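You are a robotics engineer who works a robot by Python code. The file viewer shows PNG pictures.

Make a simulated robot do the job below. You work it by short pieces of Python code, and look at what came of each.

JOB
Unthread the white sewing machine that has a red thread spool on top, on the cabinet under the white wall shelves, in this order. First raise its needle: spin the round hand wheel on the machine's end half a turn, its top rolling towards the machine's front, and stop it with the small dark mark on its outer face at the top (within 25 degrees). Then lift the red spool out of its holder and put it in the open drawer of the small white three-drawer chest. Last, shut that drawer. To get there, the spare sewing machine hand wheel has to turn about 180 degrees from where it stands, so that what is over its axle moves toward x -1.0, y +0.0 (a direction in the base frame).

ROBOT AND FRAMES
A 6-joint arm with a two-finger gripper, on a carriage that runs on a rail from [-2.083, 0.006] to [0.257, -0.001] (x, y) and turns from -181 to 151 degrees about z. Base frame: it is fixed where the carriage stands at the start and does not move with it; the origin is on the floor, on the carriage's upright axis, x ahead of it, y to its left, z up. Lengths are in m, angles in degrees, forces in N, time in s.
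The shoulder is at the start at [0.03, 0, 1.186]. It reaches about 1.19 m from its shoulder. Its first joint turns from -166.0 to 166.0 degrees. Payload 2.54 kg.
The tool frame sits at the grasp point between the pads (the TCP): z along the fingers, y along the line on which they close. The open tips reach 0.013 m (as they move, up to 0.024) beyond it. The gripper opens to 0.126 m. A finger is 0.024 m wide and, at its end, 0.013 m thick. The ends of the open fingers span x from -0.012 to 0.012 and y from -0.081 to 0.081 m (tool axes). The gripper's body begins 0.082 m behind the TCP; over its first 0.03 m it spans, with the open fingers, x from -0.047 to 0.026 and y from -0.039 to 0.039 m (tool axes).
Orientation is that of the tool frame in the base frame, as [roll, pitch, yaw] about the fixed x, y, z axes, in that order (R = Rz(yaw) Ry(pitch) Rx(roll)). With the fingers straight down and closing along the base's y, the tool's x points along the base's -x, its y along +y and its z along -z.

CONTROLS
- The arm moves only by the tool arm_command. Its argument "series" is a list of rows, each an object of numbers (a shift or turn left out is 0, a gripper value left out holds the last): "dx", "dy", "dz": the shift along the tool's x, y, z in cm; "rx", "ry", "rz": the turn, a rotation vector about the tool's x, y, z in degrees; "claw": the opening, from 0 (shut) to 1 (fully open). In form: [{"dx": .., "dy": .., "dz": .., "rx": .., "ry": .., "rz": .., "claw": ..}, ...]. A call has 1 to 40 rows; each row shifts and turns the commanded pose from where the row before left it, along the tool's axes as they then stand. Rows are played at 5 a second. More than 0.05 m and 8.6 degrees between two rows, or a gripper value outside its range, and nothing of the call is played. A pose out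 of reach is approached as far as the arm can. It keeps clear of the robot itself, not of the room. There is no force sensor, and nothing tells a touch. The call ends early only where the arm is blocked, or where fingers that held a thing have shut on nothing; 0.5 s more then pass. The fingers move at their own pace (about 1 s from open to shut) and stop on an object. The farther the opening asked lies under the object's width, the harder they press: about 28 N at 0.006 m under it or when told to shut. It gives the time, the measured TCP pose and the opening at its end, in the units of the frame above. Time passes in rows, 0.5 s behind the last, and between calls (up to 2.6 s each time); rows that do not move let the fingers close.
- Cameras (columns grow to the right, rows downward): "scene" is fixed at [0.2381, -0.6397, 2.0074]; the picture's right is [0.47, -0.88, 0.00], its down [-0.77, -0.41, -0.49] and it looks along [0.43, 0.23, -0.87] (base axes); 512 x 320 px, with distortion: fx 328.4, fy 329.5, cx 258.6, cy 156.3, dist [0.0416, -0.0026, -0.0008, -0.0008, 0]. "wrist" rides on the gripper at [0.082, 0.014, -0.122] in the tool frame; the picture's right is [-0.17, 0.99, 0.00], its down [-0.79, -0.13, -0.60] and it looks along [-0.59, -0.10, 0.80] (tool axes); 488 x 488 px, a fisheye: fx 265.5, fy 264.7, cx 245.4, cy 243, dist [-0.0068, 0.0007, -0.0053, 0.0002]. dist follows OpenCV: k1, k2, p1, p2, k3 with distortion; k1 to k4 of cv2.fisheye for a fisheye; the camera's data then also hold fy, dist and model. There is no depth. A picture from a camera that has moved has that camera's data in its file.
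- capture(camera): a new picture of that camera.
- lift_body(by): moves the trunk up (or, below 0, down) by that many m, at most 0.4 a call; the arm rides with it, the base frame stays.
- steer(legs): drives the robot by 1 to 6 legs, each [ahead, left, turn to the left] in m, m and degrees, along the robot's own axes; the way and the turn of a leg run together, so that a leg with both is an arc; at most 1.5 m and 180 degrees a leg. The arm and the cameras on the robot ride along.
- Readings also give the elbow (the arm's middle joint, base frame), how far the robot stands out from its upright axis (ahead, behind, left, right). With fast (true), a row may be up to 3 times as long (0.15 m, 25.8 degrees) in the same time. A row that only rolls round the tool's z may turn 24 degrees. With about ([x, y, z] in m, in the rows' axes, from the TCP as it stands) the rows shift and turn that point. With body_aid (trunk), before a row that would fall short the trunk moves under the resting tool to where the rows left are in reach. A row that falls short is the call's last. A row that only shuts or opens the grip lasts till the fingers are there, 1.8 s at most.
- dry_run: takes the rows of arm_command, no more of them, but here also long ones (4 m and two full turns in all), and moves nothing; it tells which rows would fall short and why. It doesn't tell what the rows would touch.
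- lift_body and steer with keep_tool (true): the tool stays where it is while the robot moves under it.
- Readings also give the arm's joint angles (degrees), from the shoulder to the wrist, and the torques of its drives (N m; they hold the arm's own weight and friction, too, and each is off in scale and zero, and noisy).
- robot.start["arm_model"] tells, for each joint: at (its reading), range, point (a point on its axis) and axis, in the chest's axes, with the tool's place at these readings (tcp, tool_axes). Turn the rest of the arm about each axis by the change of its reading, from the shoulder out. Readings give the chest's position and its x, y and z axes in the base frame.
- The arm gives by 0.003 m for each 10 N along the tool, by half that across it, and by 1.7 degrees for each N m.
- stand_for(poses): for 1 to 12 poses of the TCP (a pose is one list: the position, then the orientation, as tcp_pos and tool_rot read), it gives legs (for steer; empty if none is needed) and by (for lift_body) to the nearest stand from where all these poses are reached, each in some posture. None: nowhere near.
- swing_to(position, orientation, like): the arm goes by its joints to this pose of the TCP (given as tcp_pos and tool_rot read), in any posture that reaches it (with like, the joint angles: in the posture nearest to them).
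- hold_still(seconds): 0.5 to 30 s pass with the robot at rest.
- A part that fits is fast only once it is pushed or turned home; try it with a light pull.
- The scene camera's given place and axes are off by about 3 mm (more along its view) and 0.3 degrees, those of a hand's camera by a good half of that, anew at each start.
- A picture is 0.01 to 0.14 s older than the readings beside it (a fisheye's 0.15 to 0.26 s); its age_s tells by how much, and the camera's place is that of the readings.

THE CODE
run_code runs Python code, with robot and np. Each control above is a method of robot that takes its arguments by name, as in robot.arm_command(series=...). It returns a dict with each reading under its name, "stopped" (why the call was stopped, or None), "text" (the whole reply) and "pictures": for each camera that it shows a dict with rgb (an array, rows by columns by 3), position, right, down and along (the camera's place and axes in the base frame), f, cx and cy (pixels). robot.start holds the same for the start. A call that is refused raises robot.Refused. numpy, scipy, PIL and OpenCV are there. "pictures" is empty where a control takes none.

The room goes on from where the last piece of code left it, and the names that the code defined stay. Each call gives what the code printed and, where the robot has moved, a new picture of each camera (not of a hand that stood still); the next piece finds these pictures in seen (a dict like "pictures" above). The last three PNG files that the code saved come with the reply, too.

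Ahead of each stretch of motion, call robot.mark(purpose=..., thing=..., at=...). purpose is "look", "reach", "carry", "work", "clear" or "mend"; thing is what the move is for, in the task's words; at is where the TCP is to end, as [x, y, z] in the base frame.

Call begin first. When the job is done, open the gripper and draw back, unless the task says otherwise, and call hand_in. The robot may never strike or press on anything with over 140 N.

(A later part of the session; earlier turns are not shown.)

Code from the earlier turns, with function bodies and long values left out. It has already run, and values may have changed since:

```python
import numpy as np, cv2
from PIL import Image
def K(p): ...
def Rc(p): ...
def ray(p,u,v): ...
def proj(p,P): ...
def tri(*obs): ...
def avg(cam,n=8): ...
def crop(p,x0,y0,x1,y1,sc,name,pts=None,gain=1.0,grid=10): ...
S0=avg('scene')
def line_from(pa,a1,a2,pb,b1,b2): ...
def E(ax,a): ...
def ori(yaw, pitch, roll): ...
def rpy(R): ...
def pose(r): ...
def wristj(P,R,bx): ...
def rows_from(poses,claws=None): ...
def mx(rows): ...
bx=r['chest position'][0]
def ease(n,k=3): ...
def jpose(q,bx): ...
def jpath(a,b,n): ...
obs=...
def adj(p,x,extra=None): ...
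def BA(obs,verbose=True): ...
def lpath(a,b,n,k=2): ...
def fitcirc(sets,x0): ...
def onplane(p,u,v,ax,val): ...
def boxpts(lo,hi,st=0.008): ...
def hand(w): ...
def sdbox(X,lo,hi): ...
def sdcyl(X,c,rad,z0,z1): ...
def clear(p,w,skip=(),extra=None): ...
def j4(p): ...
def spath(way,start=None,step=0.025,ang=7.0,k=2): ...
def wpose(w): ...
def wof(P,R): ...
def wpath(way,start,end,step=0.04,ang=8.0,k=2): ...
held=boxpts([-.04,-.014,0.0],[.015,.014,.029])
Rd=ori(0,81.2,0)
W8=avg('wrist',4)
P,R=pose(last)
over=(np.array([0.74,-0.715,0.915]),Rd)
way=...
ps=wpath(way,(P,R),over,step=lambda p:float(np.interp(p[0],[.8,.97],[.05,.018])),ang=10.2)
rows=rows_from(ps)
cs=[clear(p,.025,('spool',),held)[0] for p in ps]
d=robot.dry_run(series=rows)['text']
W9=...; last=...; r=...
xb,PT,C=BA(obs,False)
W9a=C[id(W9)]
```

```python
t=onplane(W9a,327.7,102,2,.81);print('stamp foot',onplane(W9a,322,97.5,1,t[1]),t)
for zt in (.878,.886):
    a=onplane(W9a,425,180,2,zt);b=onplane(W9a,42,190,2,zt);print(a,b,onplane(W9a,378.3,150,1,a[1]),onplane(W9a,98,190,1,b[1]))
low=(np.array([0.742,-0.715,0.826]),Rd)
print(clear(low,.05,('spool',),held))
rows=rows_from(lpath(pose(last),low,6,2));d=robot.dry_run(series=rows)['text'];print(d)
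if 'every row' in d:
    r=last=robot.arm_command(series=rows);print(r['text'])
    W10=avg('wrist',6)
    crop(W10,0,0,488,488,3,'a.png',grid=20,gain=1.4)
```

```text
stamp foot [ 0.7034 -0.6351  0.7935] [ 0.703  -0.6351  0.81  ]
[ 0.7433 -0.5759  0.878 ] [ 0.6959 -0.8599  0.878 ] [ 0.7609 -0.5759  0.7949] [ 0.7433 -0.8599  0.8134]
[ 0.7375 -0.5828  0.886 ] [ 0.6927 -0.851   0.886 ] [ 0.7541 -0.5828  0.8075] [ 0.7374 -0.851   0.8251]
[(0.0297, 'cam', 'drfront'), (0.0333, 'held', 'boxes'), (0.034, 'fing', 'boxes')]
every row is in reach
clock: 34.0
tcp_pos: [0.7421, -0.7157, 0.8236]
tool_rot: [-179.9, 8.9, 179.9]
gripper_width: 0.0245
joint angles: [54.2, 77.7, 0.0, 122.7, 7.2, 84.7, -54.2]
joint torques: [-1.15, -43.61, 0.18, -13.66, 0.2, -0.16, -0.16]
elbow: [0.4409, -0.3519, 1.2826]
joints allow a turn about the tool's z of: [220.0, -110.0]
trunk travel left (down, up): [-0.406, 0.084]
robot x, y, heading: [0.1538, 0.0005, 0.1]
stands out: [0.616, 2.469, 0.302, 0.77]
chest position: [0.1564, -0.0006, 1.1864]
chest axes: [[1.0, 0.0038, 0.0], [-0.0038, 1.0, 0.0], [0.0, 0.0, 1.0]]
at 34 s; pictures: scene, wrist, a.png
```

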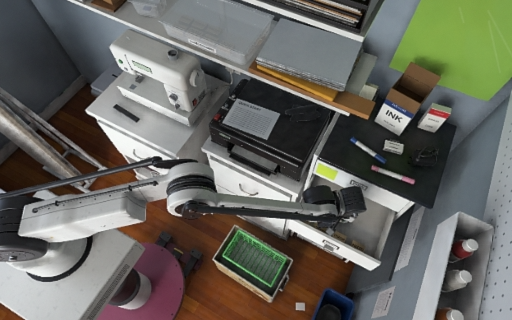

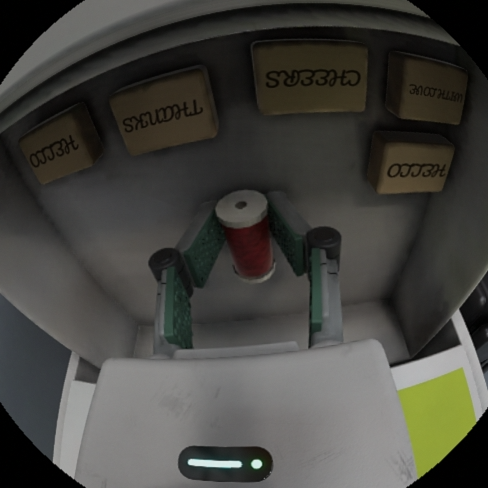

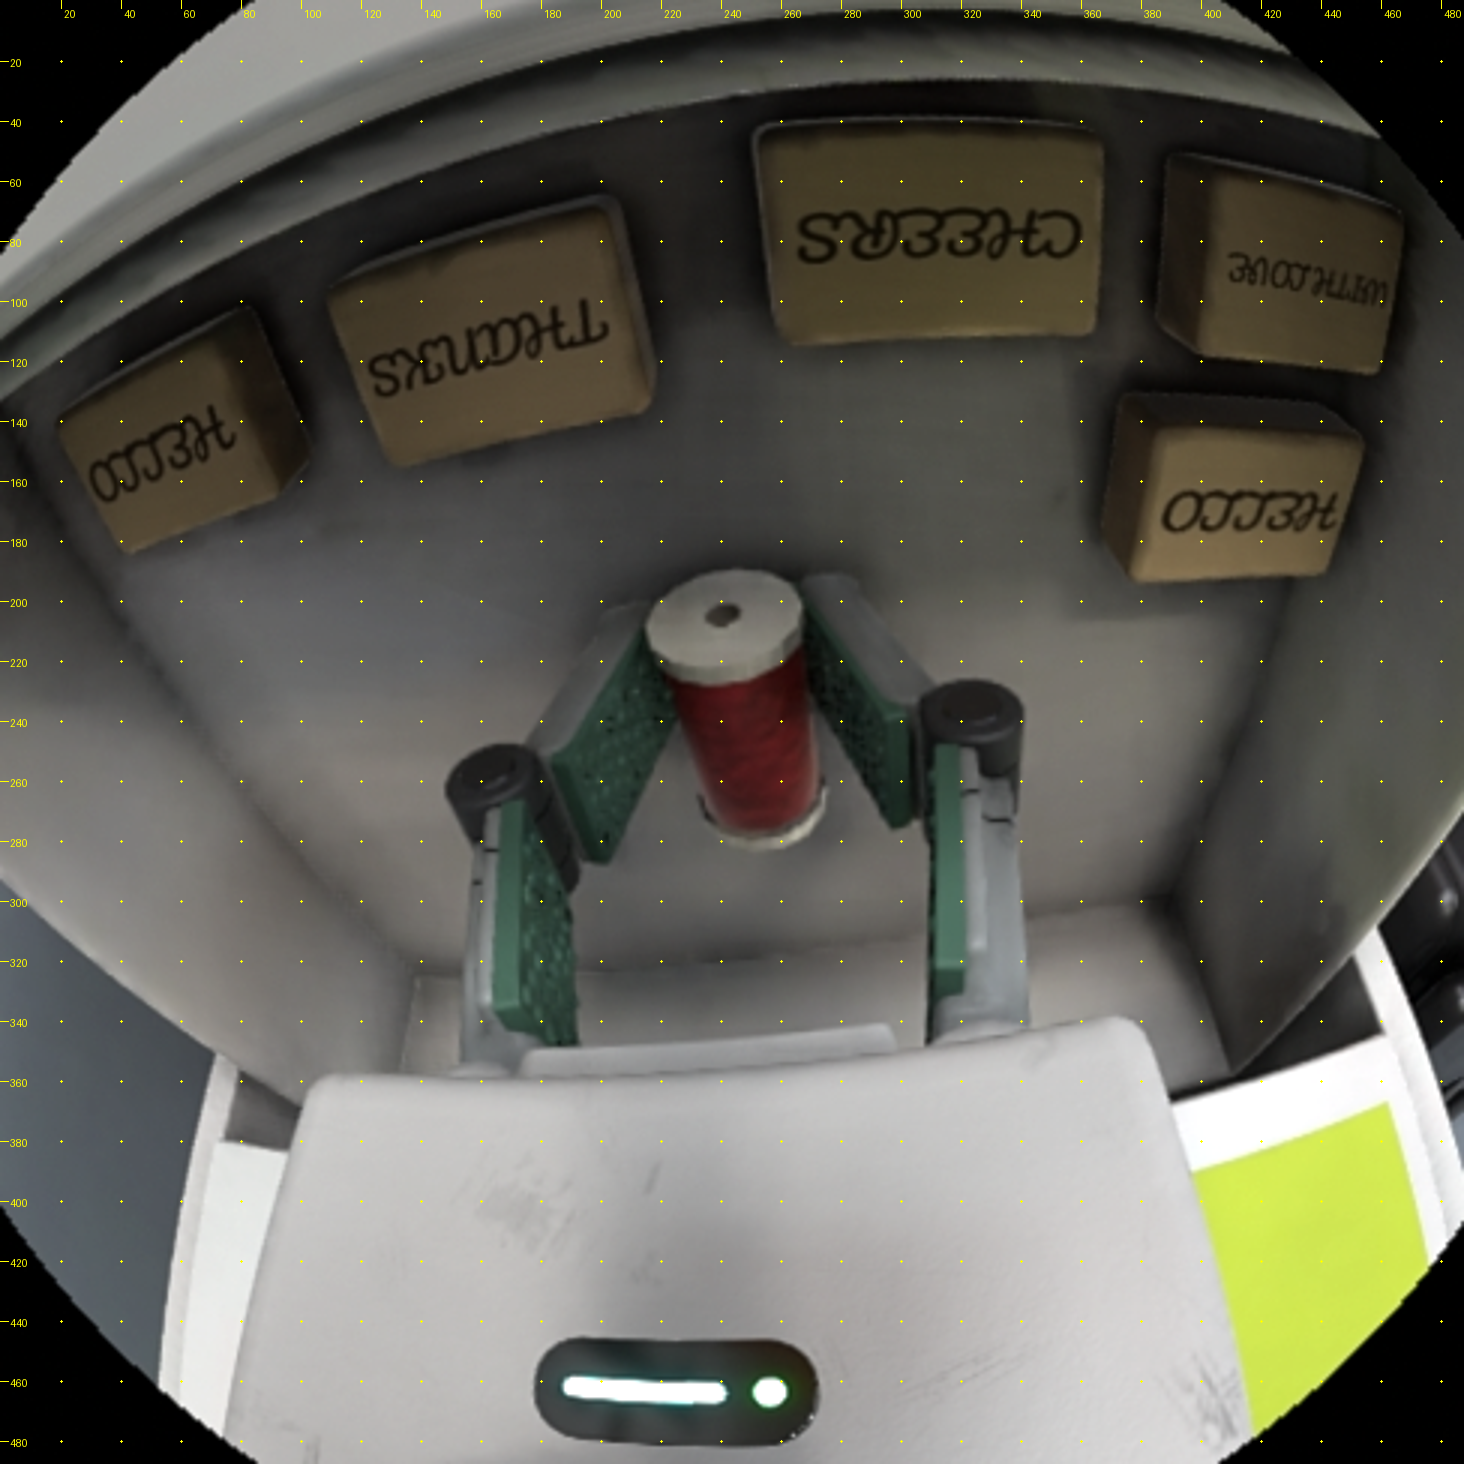

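```python
obs['st1'].append((W10,441,191));obs['st2'].append((W10,377,193.5));obs['st3'].append((W10,385.5,141.5));obs['he'].append((W10,42.5,184.5));obs['th2'].append((W10,131.5,155.5));obs['th1'].append((W10,217,136))
obs['note1'].append((W10,462.5,366.5));obs['tdL'].append((W10,461.5,344));obs['tdR'].append((W10,73.5,379.7))
obs['foot1']=[(W9,322,97.5),(W10,373,130.3)];obs['foot2']=[(W9,321.7,132),(W10,366.5,176.5)];obs['foot3']=[(W9,375,98),(W10,441,133.5)];obs['foot4']=[(W9,131,79.5),(W10,82,101)]
obs['O']=[(W9,337.5,121.3),(W10,393.7,170)]
xb,PT,C=BA(obs,False);W10a=C[id(W10)];Sa=C['S']
for k in ('st1','st2','st3','O','foot1','foot2','foot3','foot4','note1','tdR','tdL','drTL','drTR','drBL','drBR'): print(k,PT[k])
```

```text
st1 [ 0.7412 -0.5812  0.8099]
st2 [ 0.7371 -0.6355  0.812 ]
st3 [ 0.7031 -0.6342  0.8109]
O [ 0.7217 -0.6259  0.8109]
foot1 [ 0.7037 -0.634   0.7938]
foot2 [ 0.7387 -0.6341  0.7909]
foot3 [ 0.7046 -0.5828  0.7965]
foot4 [ 0.6532 -0.7898  0.799 ]
note1 [ 0.8226 -0.572   0.9092]
tdR [ 0.8225 -0.8818  0.8915]
tdL [ 0.8253 -0.5638  0.8909]
drTL [ 0.6294 -0.5616  0.8866]
drTR [ 0.6271 -0.8882  0.8835]
drBL [ 0.6216 -0.5634  0.7858]
drBR [ 0.6229 -0.8867  0.7823]
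at 34 s; pictures: none, as the robot has not moved
```

```python
P,R=pose(last)
robot.mark(purpose='carry',thing='red thread spool',at=(P+[0,0,-.0055]).tolist())
r=last=robot.arm_command(series=rows_from([(P,R),(P+[0,0,-.0055],R)]));print(r['tcp_pos'],r['joint torques'])
P,R=pose(last);up=(np.array([0.725,-0.712,0.915]),ori(0,78,0))
robot.mark(purpose='clear',thing='red thread spool',at=up[0].tolist())
r=last=robot.arm_command(series=[{'claw':0.36}]+rows_from(lpath((P,R),up,5,2)));print(r['text'])
W11=avg('wrist',4)
crop(W11,100,40,400,340,4,'a.png',grid=20,gain=1.3)
```

```text
[0.742, -0.7153, 0.8196] [-1.06, -43.5, 0.23, -13.65, 0.23, -0.08, -0.13]
clock: 36.7
tcp_pos: [0.7255, -0.7105, 0.9147]
tool_rot: [-180.0, 11.9, 180.0]
gripper_width: 0.0444
joint angles: [55.6, 67.1, 0.0, 121.4, 9.8, 83.2, -55.8]
joint torques: [-0.72, -42.75, 0.13, -14.29, 0.39, -0.12, -0.2]
elbow: [0.419, -0.3417, 1.3599]
joints allow a turn about the tool's z of: [220.0, -110.0]
trunk travel left (down, up): [-0.406, 0.084]
robot x, y, heading: [0.1538, 0.0005, 0.1]
stands out: [0.594, 2.469, 0.302, 0.766]
chest position: [0.1563, -0.0006, 1.1864]
chest axes: [[1.0, 0.0038, 0.0], [-0.0038, 1.0, 0.0], [0.0, 0.0, 1.0]]
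at 37 s; pictures: scene, wrist, a.png
```

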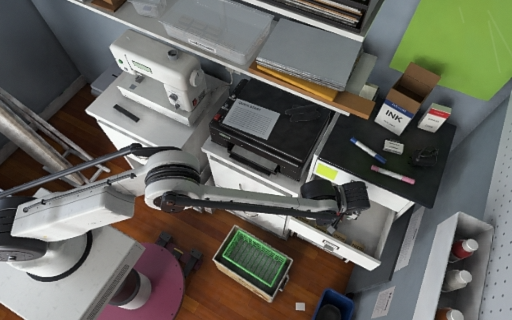

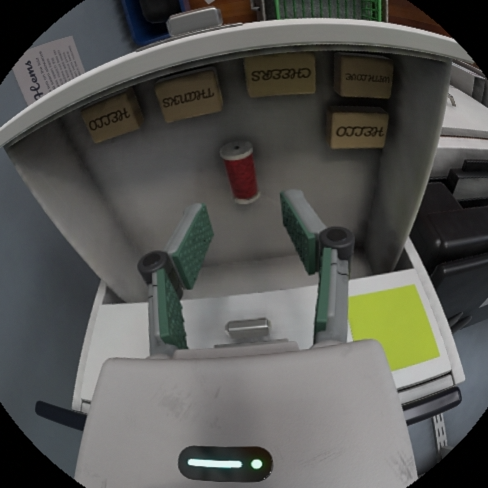

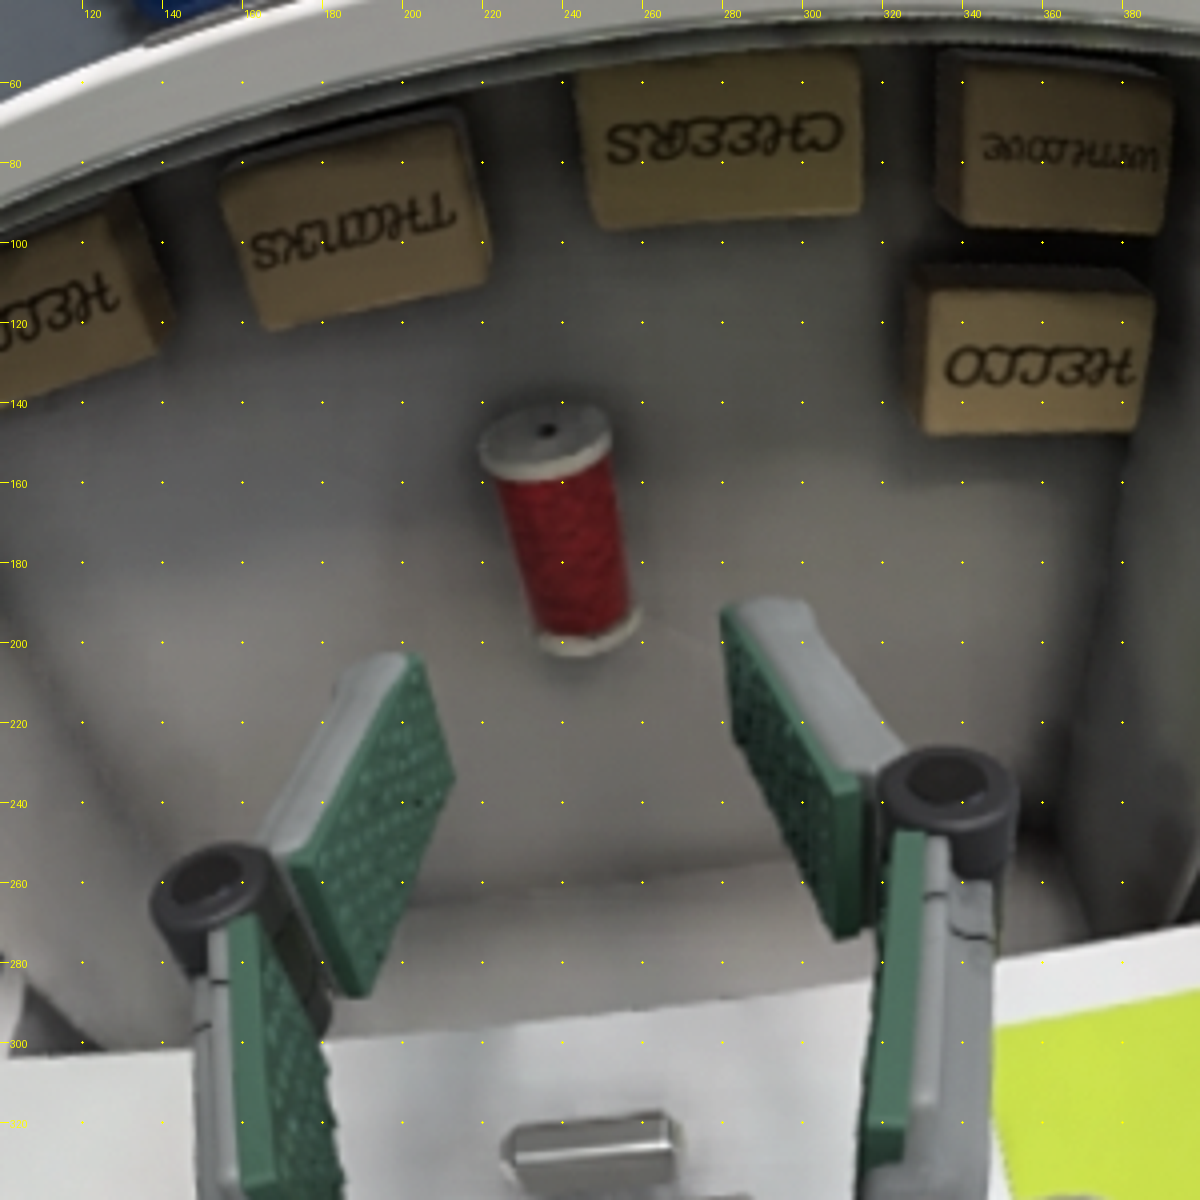

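```python
P,R=pose(last)
way=[[*P,0,78,0],[.63,-.69,.935,0,62,0],[.575,-.672,.905,0,50,0],[.578,-.668,.848,0,45,0]]
ps1=spath(way,(P,R),step=.035,ang=8)
Rp=ori(0,45,0);endp=(np.array([.793,-.668,.845]),Rp)
ps2=lpath(ps1[-1],endp,14,3)
for p in ps1: print(p[0].round(3),wristj(*p,bx),j4(p),clear(p,.02,('spool',))[:2])
print(clear(endp,0.001,('spool','drfront','drside','boxes')),wristj(*endp,bx))
print(mx(rows_from(ps1)),mx(rows_from(ps2)),robot.dry_run(series=rows_from(ps1+ps2[1:]))['text'])
```

```text
[ 0.726 -0.71   0.915] [ 55.37   9.84  83.27 -55.95   0.86   1.15] 121.7 [(0.0654, 'body', 'chest'), (0.0723, 'fing', 'drfront')]
[ 0.716 -0.709  0.92 ] [ 56.2   11.24  82.56 -56.93   0.85   1.15] 123.2 [(0.0641, 'fing', 'drfront'), (0.0778, 'body', 'chest')]
[ 0.695 -0.705  0.928] [ 57.92  14.14  81.29 -59.     0.83   1.15] 126.1 [(0.0475, 'fing', 'drfront'), (0.0861, 'fing', 'boxes')]
[ 0.67  -0.7    0.933] [ 60.24  18.2   79.87 -61.86   0.81   1.15] 128.8 [(0.0287, 'fing', 'drfront'), (0.0913, 'fing', 'boxes')]
[ 0.645 -0.694  0.935] [ 62.69  22.69  78.74 -64.96   0.78   1.15] 132.5 [(0.02, 'fing', 'drfront'), (0.093, 'fing', 'boxes')]
[ 0.62  -0.687  0.934] [ 65.24  27.46  77.99 -68.18   0.76   1.14] 135.6 [(0.0193, 'fing', 'drfront'), (0.0885, 'fing', 'drside')]
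[ 0.596 -0.68   0.926] [ 67.78  32.08  77.76 -71.31   0.74   1.12] 139.5 [(0.0209, 'fing', 'drfront'), (0.0822, 'fing', 'drside')]
[ 0.577 -0.674  0.911] [ 70.11  36.91  77.74 -74.22   0.72   1.1 ] 143.4 [(0.0222, 'fing', 'drfront'), (0.0759, 'fing', 'drside')]
[ 0.575 -0.67   0.885] [ 71.07  40.96  77.33 -75.82   0.71   1.06] 147.5 [(0.0197, 'fing', 'drfront'), (0.0713, 'fing', 'drside')]
[ 0.577 -0.668  0.861] [ 71.34  42.79  77.08 -76.42   0.71   1.03] 149.5 [(0.018, 'fing', 'drfront'), (0.0528, 'fing', 'boxes')]
[ 0.578 -0.668  0.848] [ 71.38  43.46  76.95 -76.6    0.7    1.01] 151.9 [(0.0165, 'fing', 'drfront'), (0.044, 'fing', 'boxes')]
[(0.0015, 'fing', 'chest'), (0.0517, 'body', 'chest'), (0.0977, 'wrist', 'chest')] [ 56.63  39.87  67.11 -65.02   0.8    1.01]
(10, np.float64(2.672493133018063), np.float64(4.583243808398542)) (14, np.float64(1.8814331306214427), np.float64(0.0)) every row is in reach
at 37 s; pictures: scene, wrist
```

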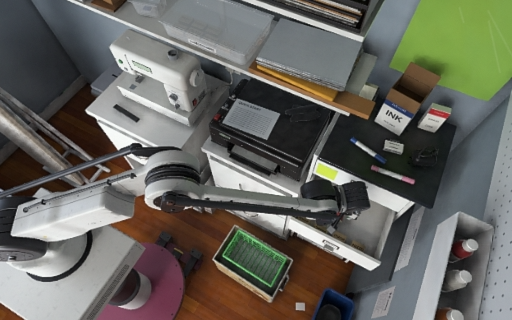

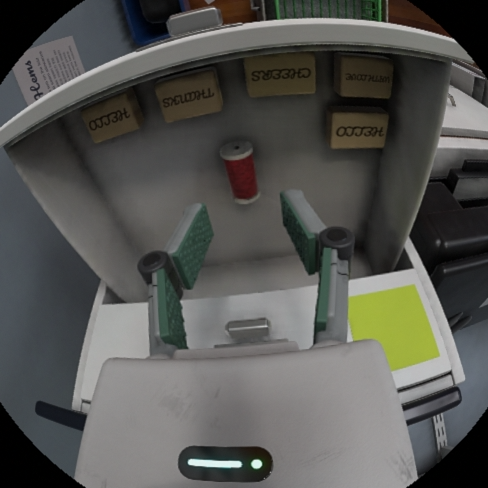

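```python
cl=[None]*len(ps1);cl[1]=0.0
robot.mark(purpose='reach',thing='open drawer of the three-drawer chest',at=ps1[-1][0].tolist())
r=last=robot.arm_command(series=rows_from(ps1,cl));print(r['tcp_pos'],r['tool_rot'],r['joint torques'],r['stopped'])
if r['stopped'] is None and np.linalg.norm(np.array(r['tcp_pos'])-ps1[-1][0])<.006:
    robot.mark(purpose='work',thing='open drawer of the three-drawer chest',at=endp[0].tolist())
    r=last=robot.arm_command(series=rows_from(lpath(pose(last),endp,14,3)));print(r['text'])
    W12=avg('wrist',6);S12=avg('scene',4)
    crop(W12,0,0,488,488,3,'a.png',grid=20,gain=1.1)
    crop(S12,270,120,440,280,7,'b.png',gain=1.0)
```

```text
[0.578, -0.6696, 0.8471] [-179.8, 45.1, -179.8] [-1.32, -36.44, 0.09, -8.83, 1.04, -0.2, -0.12] None
clock: 42.3
tcp_pos: [0.7906, -0.6688, 0.845]
tool_rot: [-179.8, 44.8, -179.9]
gripper_width: 0.0
joint angles: [56.9, 72.2, 0.0, 138.5, 39.7, 67.2, -65.1]
joint torques: [-3.81, -39.97, 0.23, -11.56, 1.44, -0.36, -0.16]
elbow: [0.4155, -0.3589, 1.3218]
joints allow a turn about the tool's z of: [230.0, -100.0]
trunk travel left (down, up): [-0.406, 0.084]
robot x, y, heading: [0.1538, 0.0005, 0.1]
stands out: [0.658, 2.469, 0.302, 0.72]
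chest position: [0.1562, -0.0006, 1.1864]
chest axes: [[1.0, 0.0037, 0.0002], [-0.0037, 1.0, 0.0], [-0.0002, 0.0, 1.0]]
at 42 s; pictures: scene, wrist, a.png, b.png
```

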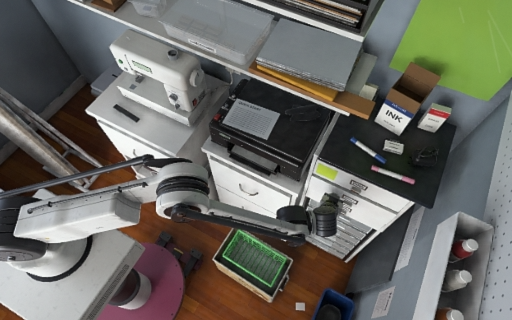

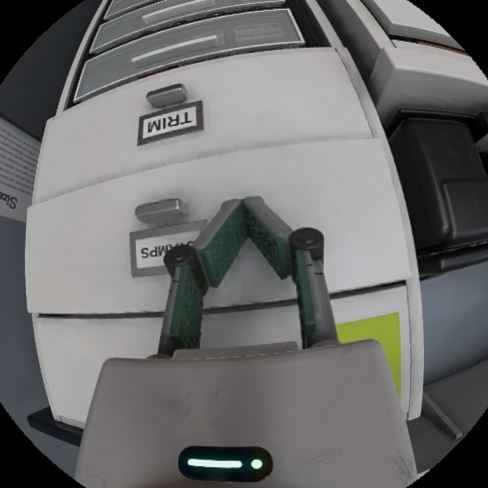

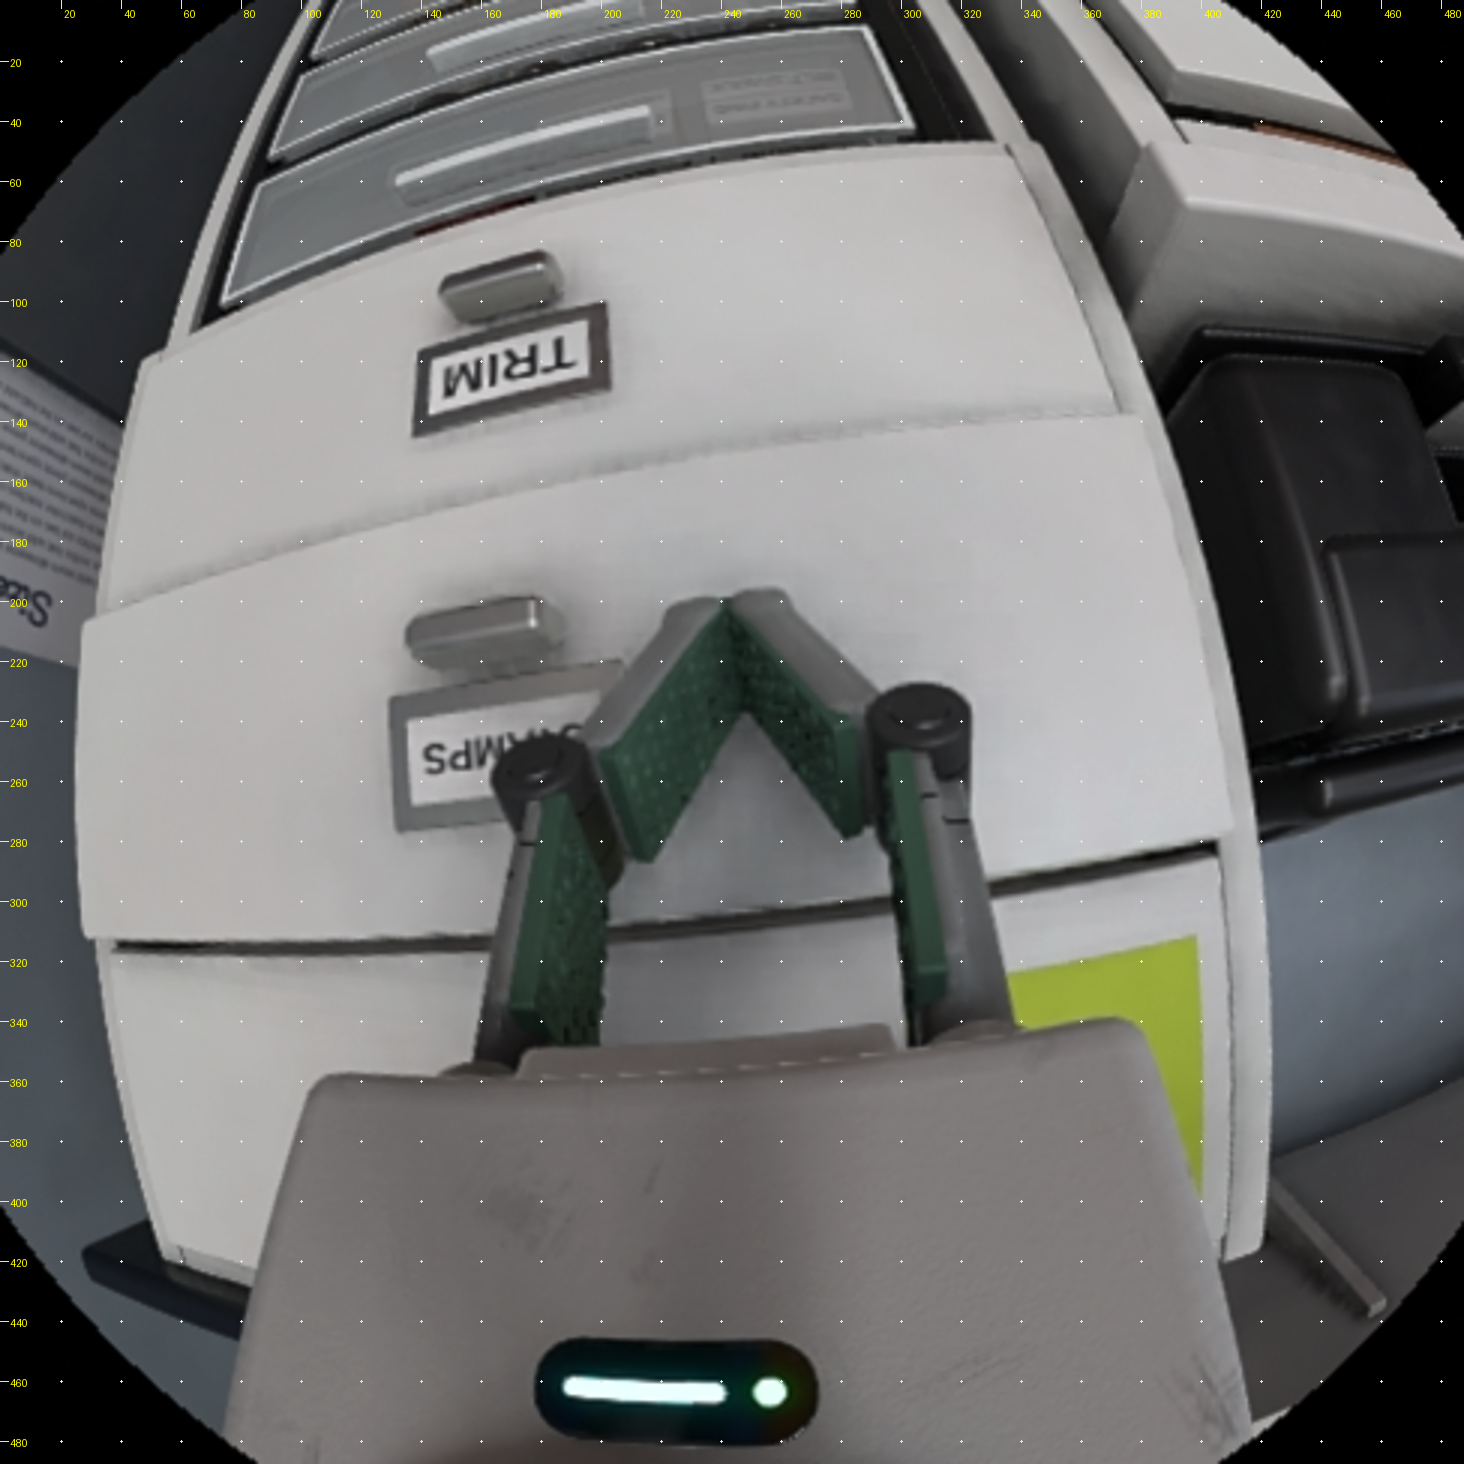

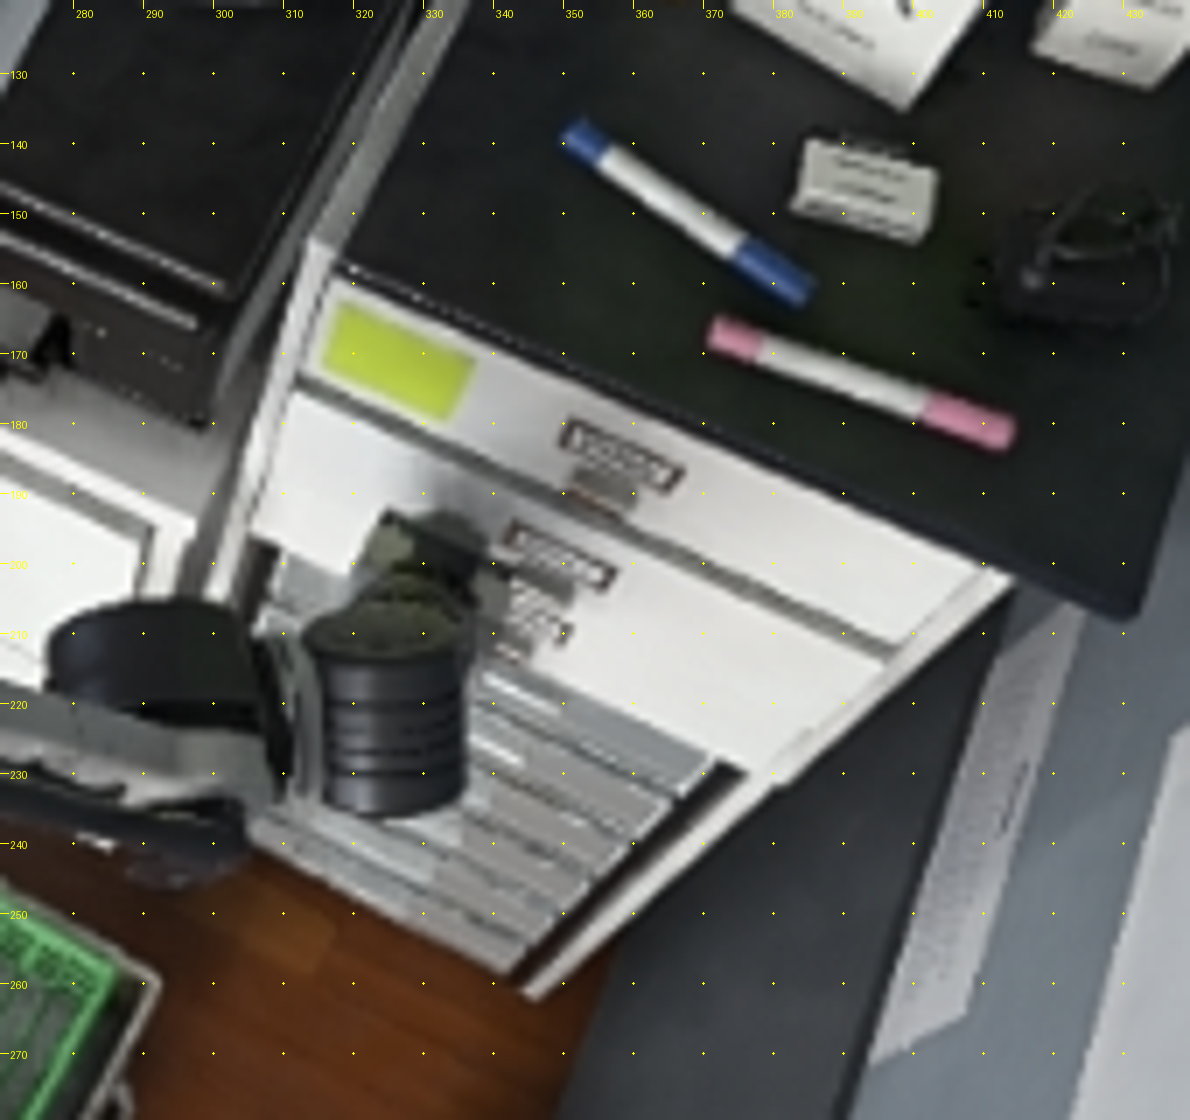

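```python
a=onplane(W12,405.5,284.5,0,.823);b=onplane(W12,36.5,318,0,.823);print(a,b)
print(onplane(W12,411,277,1,a[1]),onplane(W12,27,312,1,b[1]))
a=onplane(W12,371,137,0,.823);b=onplane(W12,36.5,203,0,.823);print(a,b)
print(onplane(W12,379,137.5,1,a[1]),onplane(W12,27.5,207,1,b[1]))
```

```text
[ 0.823  -0.5614  0.8921] [ 0.823  -0.8845  0.8935]
[ 0.813  -0.5614  0.8869] [ 0.8109 -0.8845  0.8869]
[ 0.823  -0.5629  0.7766] [ 0.823  -0.8831  0.7761]
[ 0.8102 -0.5629  0.7843] [ 0.8106 -0.8831  0.7836]
at 42 s; pictures: none, as the robot has not moved
```

```python
P,R=pose(last)
robot.mark(purpose='work',thing='open drawer of the three-drawer chest',at=(P+[.0125,0,0]).tolist())
r=last=robot.arm_command(series=rows_from([(P+[x,0,0],R) for x in (0,.006,.0105,.0132)]));print(r['text'])
W13=avg('wrist',6)
crop(W13,0,0,488,488,3,'a.png',grid=20,gain=1.1)
```

```text
clock: 43.3
tcp_pos: [0.8005, -0.669, 0.8464]
tool_rot: [-180.0, 44.5, -179.8]
gripper_width: 0.0
joint angles: [56.2, 72.8, 0.0, 137.4, 39.3, 67.1, -64.5]
joint torques: [-6.46, -40.63, 0.14, -16.15, 2.78, -2.53, -0.11]
elbow: [0.4225, -0.3566, 1.3191]
joints allow a turn about the tool's z of: [230.0, -100.0]
trunk travel left (down, up): [-0.406, 0.084]
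robot x, y, heading: [0.1536, 0.0005, 0.1]
stands out: [0.668, 2.469, 0.303, 0.721]
chest position: [0.1546, -0.0003, 1.1861]
chest axes: [[1.0, 0.0034, 0.0005], [-0.0034, 1.0, -0.0001], [-0.0005, 0.0001, 1.0]]
at 43 s; pictures: scene, wrist, a.png
```

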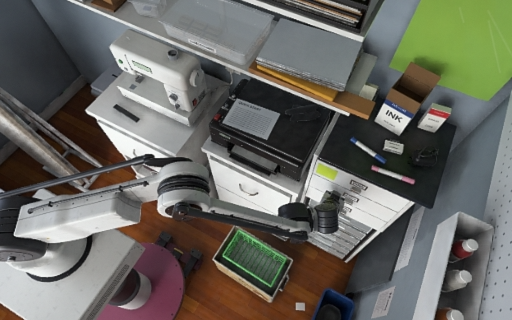

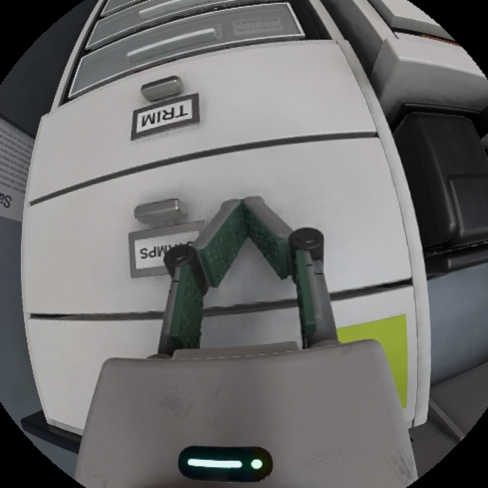

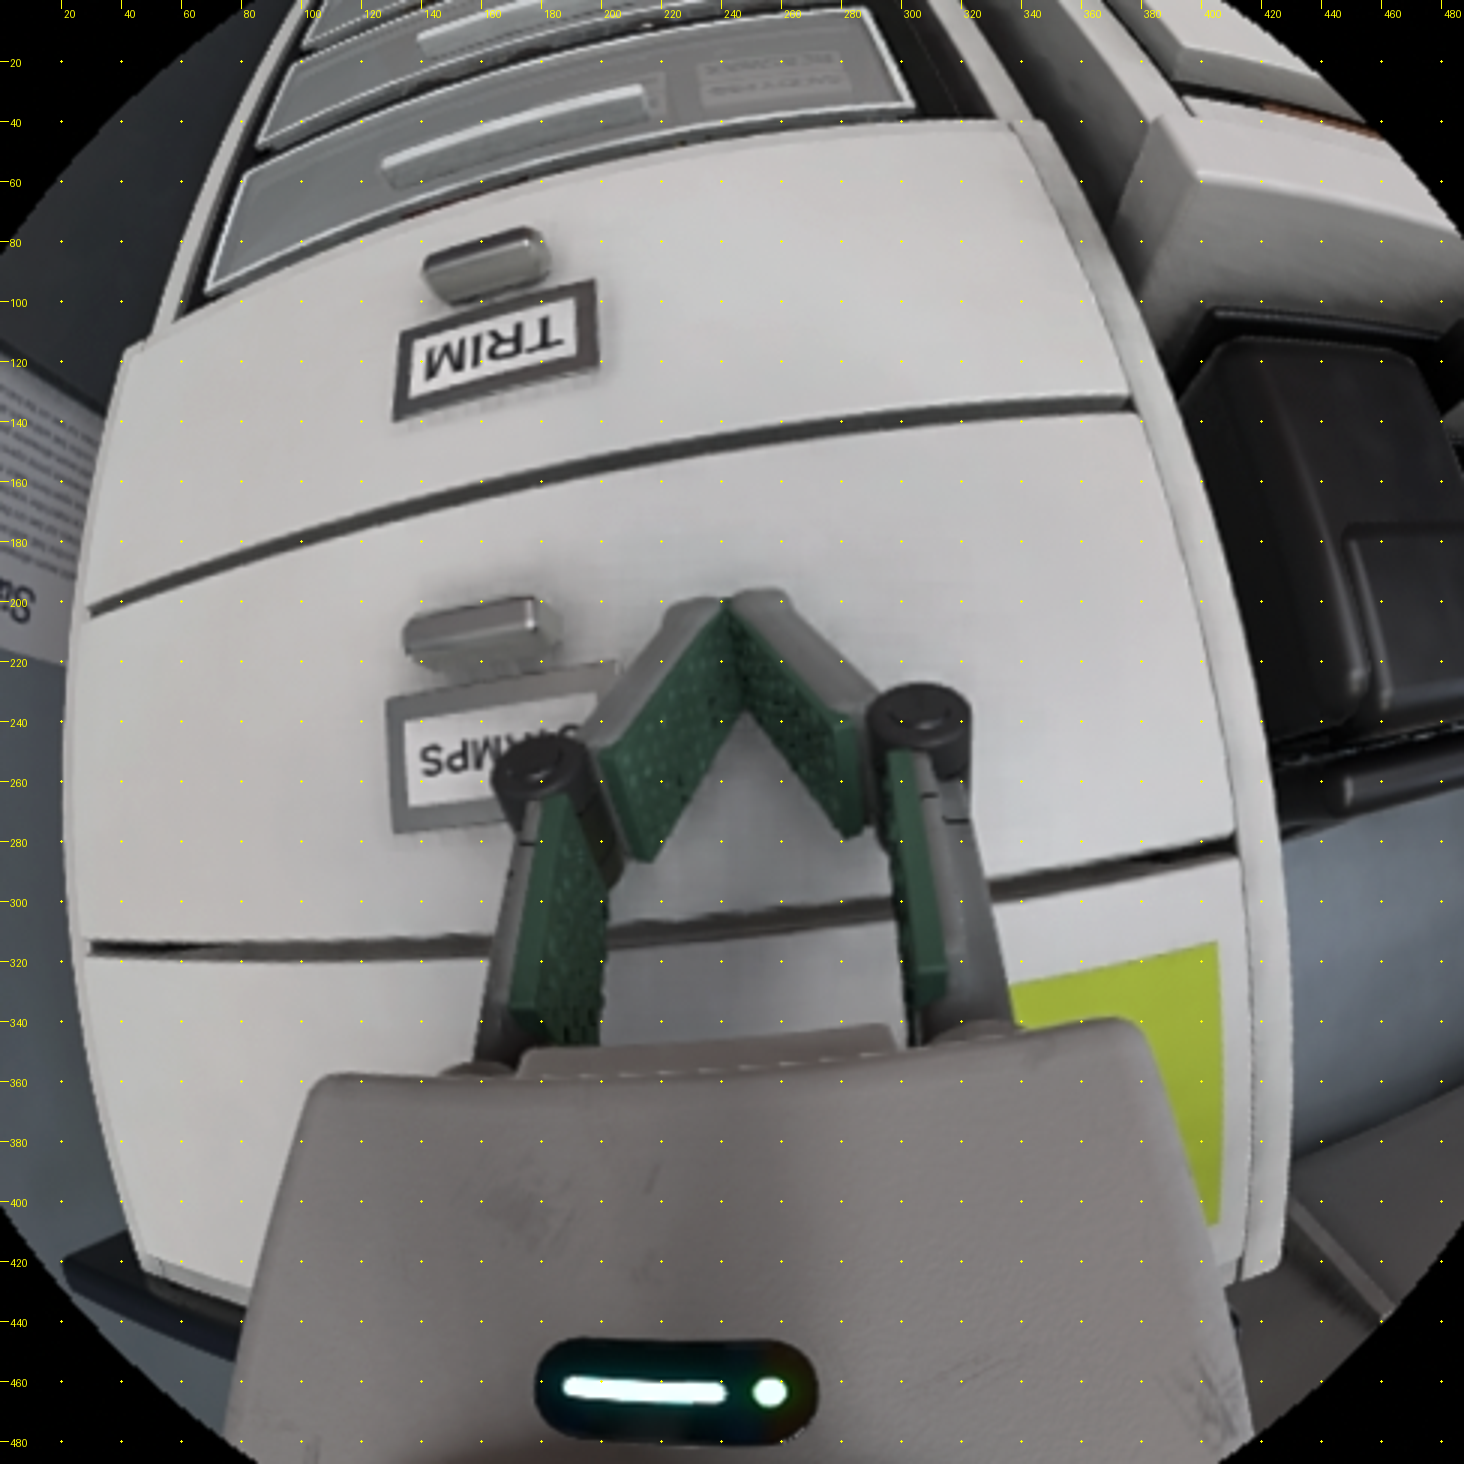

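```python
P,R=pose(last);back=(P+[-.15,.02,.07],R)
ps=lpath((P,R),back,7,2);cl=[None]*len(ps);cl[3]=1.0
robot.mark(purpose='clear',thing='drawer of the three-drawer chest',at=back[0].tolist())
r=last=robot.arm_command(series=rows_from(ps,cl));print(r['text'])
SF=avg('scene',8);WF=avg('wrist',4)
c=PT['ctr'];m0=onplane(Sa,199.5,82.3,1,c[1]);print('start mark',m0)
crop(SF,165,45,225,110,16,'a.png',gain=1.4,pts=proj(Sa,[c+.034*np.array([np.sin(a),0,np.cos(a)]) for a in np.radians([-25,25])]))
A=S0['rgb'].astype(float);B=SF['rgb'].astype(float);g=np.median(A.mean(2)/(B.mean(2)+1e-3))
Image.fromarray(np.vstack([SF['rgb'],np.clip(np.abs(A-B*g)*3,0,255).astype(np.uint8)])).resize((1280,1600),Image.LANCZOS).save('b.png')
crop(WF,60,60,420,380,4,'c.png',grid=50)
```

```text
clock: 45.1
tcp_pos: [0.6545, -0.6493, 0.9144]
tool_rot: [-179.6, 45.0, -179.4]
gripper_width: 0.1247
joint angles: [65.2, 58.3, 0.0, 145.4, 42.2, 72.5, -72.1]
joint torques: [-0.7, -36.81, 0.21, -10.26, 1.05, -0.3, -0.19]
elbow: [0.3474, -0.3455, 1.4187]
joints allow a turn about the tool's z of: [240.0, -100.0]
trunk travel left (down, up): [-0.406, 0.084]
robot x, y, heading: [0.1538, 0.0005, 0.1]
stands out: [0.514, 2.469, 0.302, 0.731]
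chest position: [0.1554, -0.0015, 1.1863]
chest axes: [[1.0, 0.0038, 0.0], [-0.0038, 1.0, 0.0], [0.0, 0.0, 1.0]]
start mark [0.9488 0.0074 0.9649]
at 45 s; pictures: scene, wrist, a.png, b.png, c.png
```

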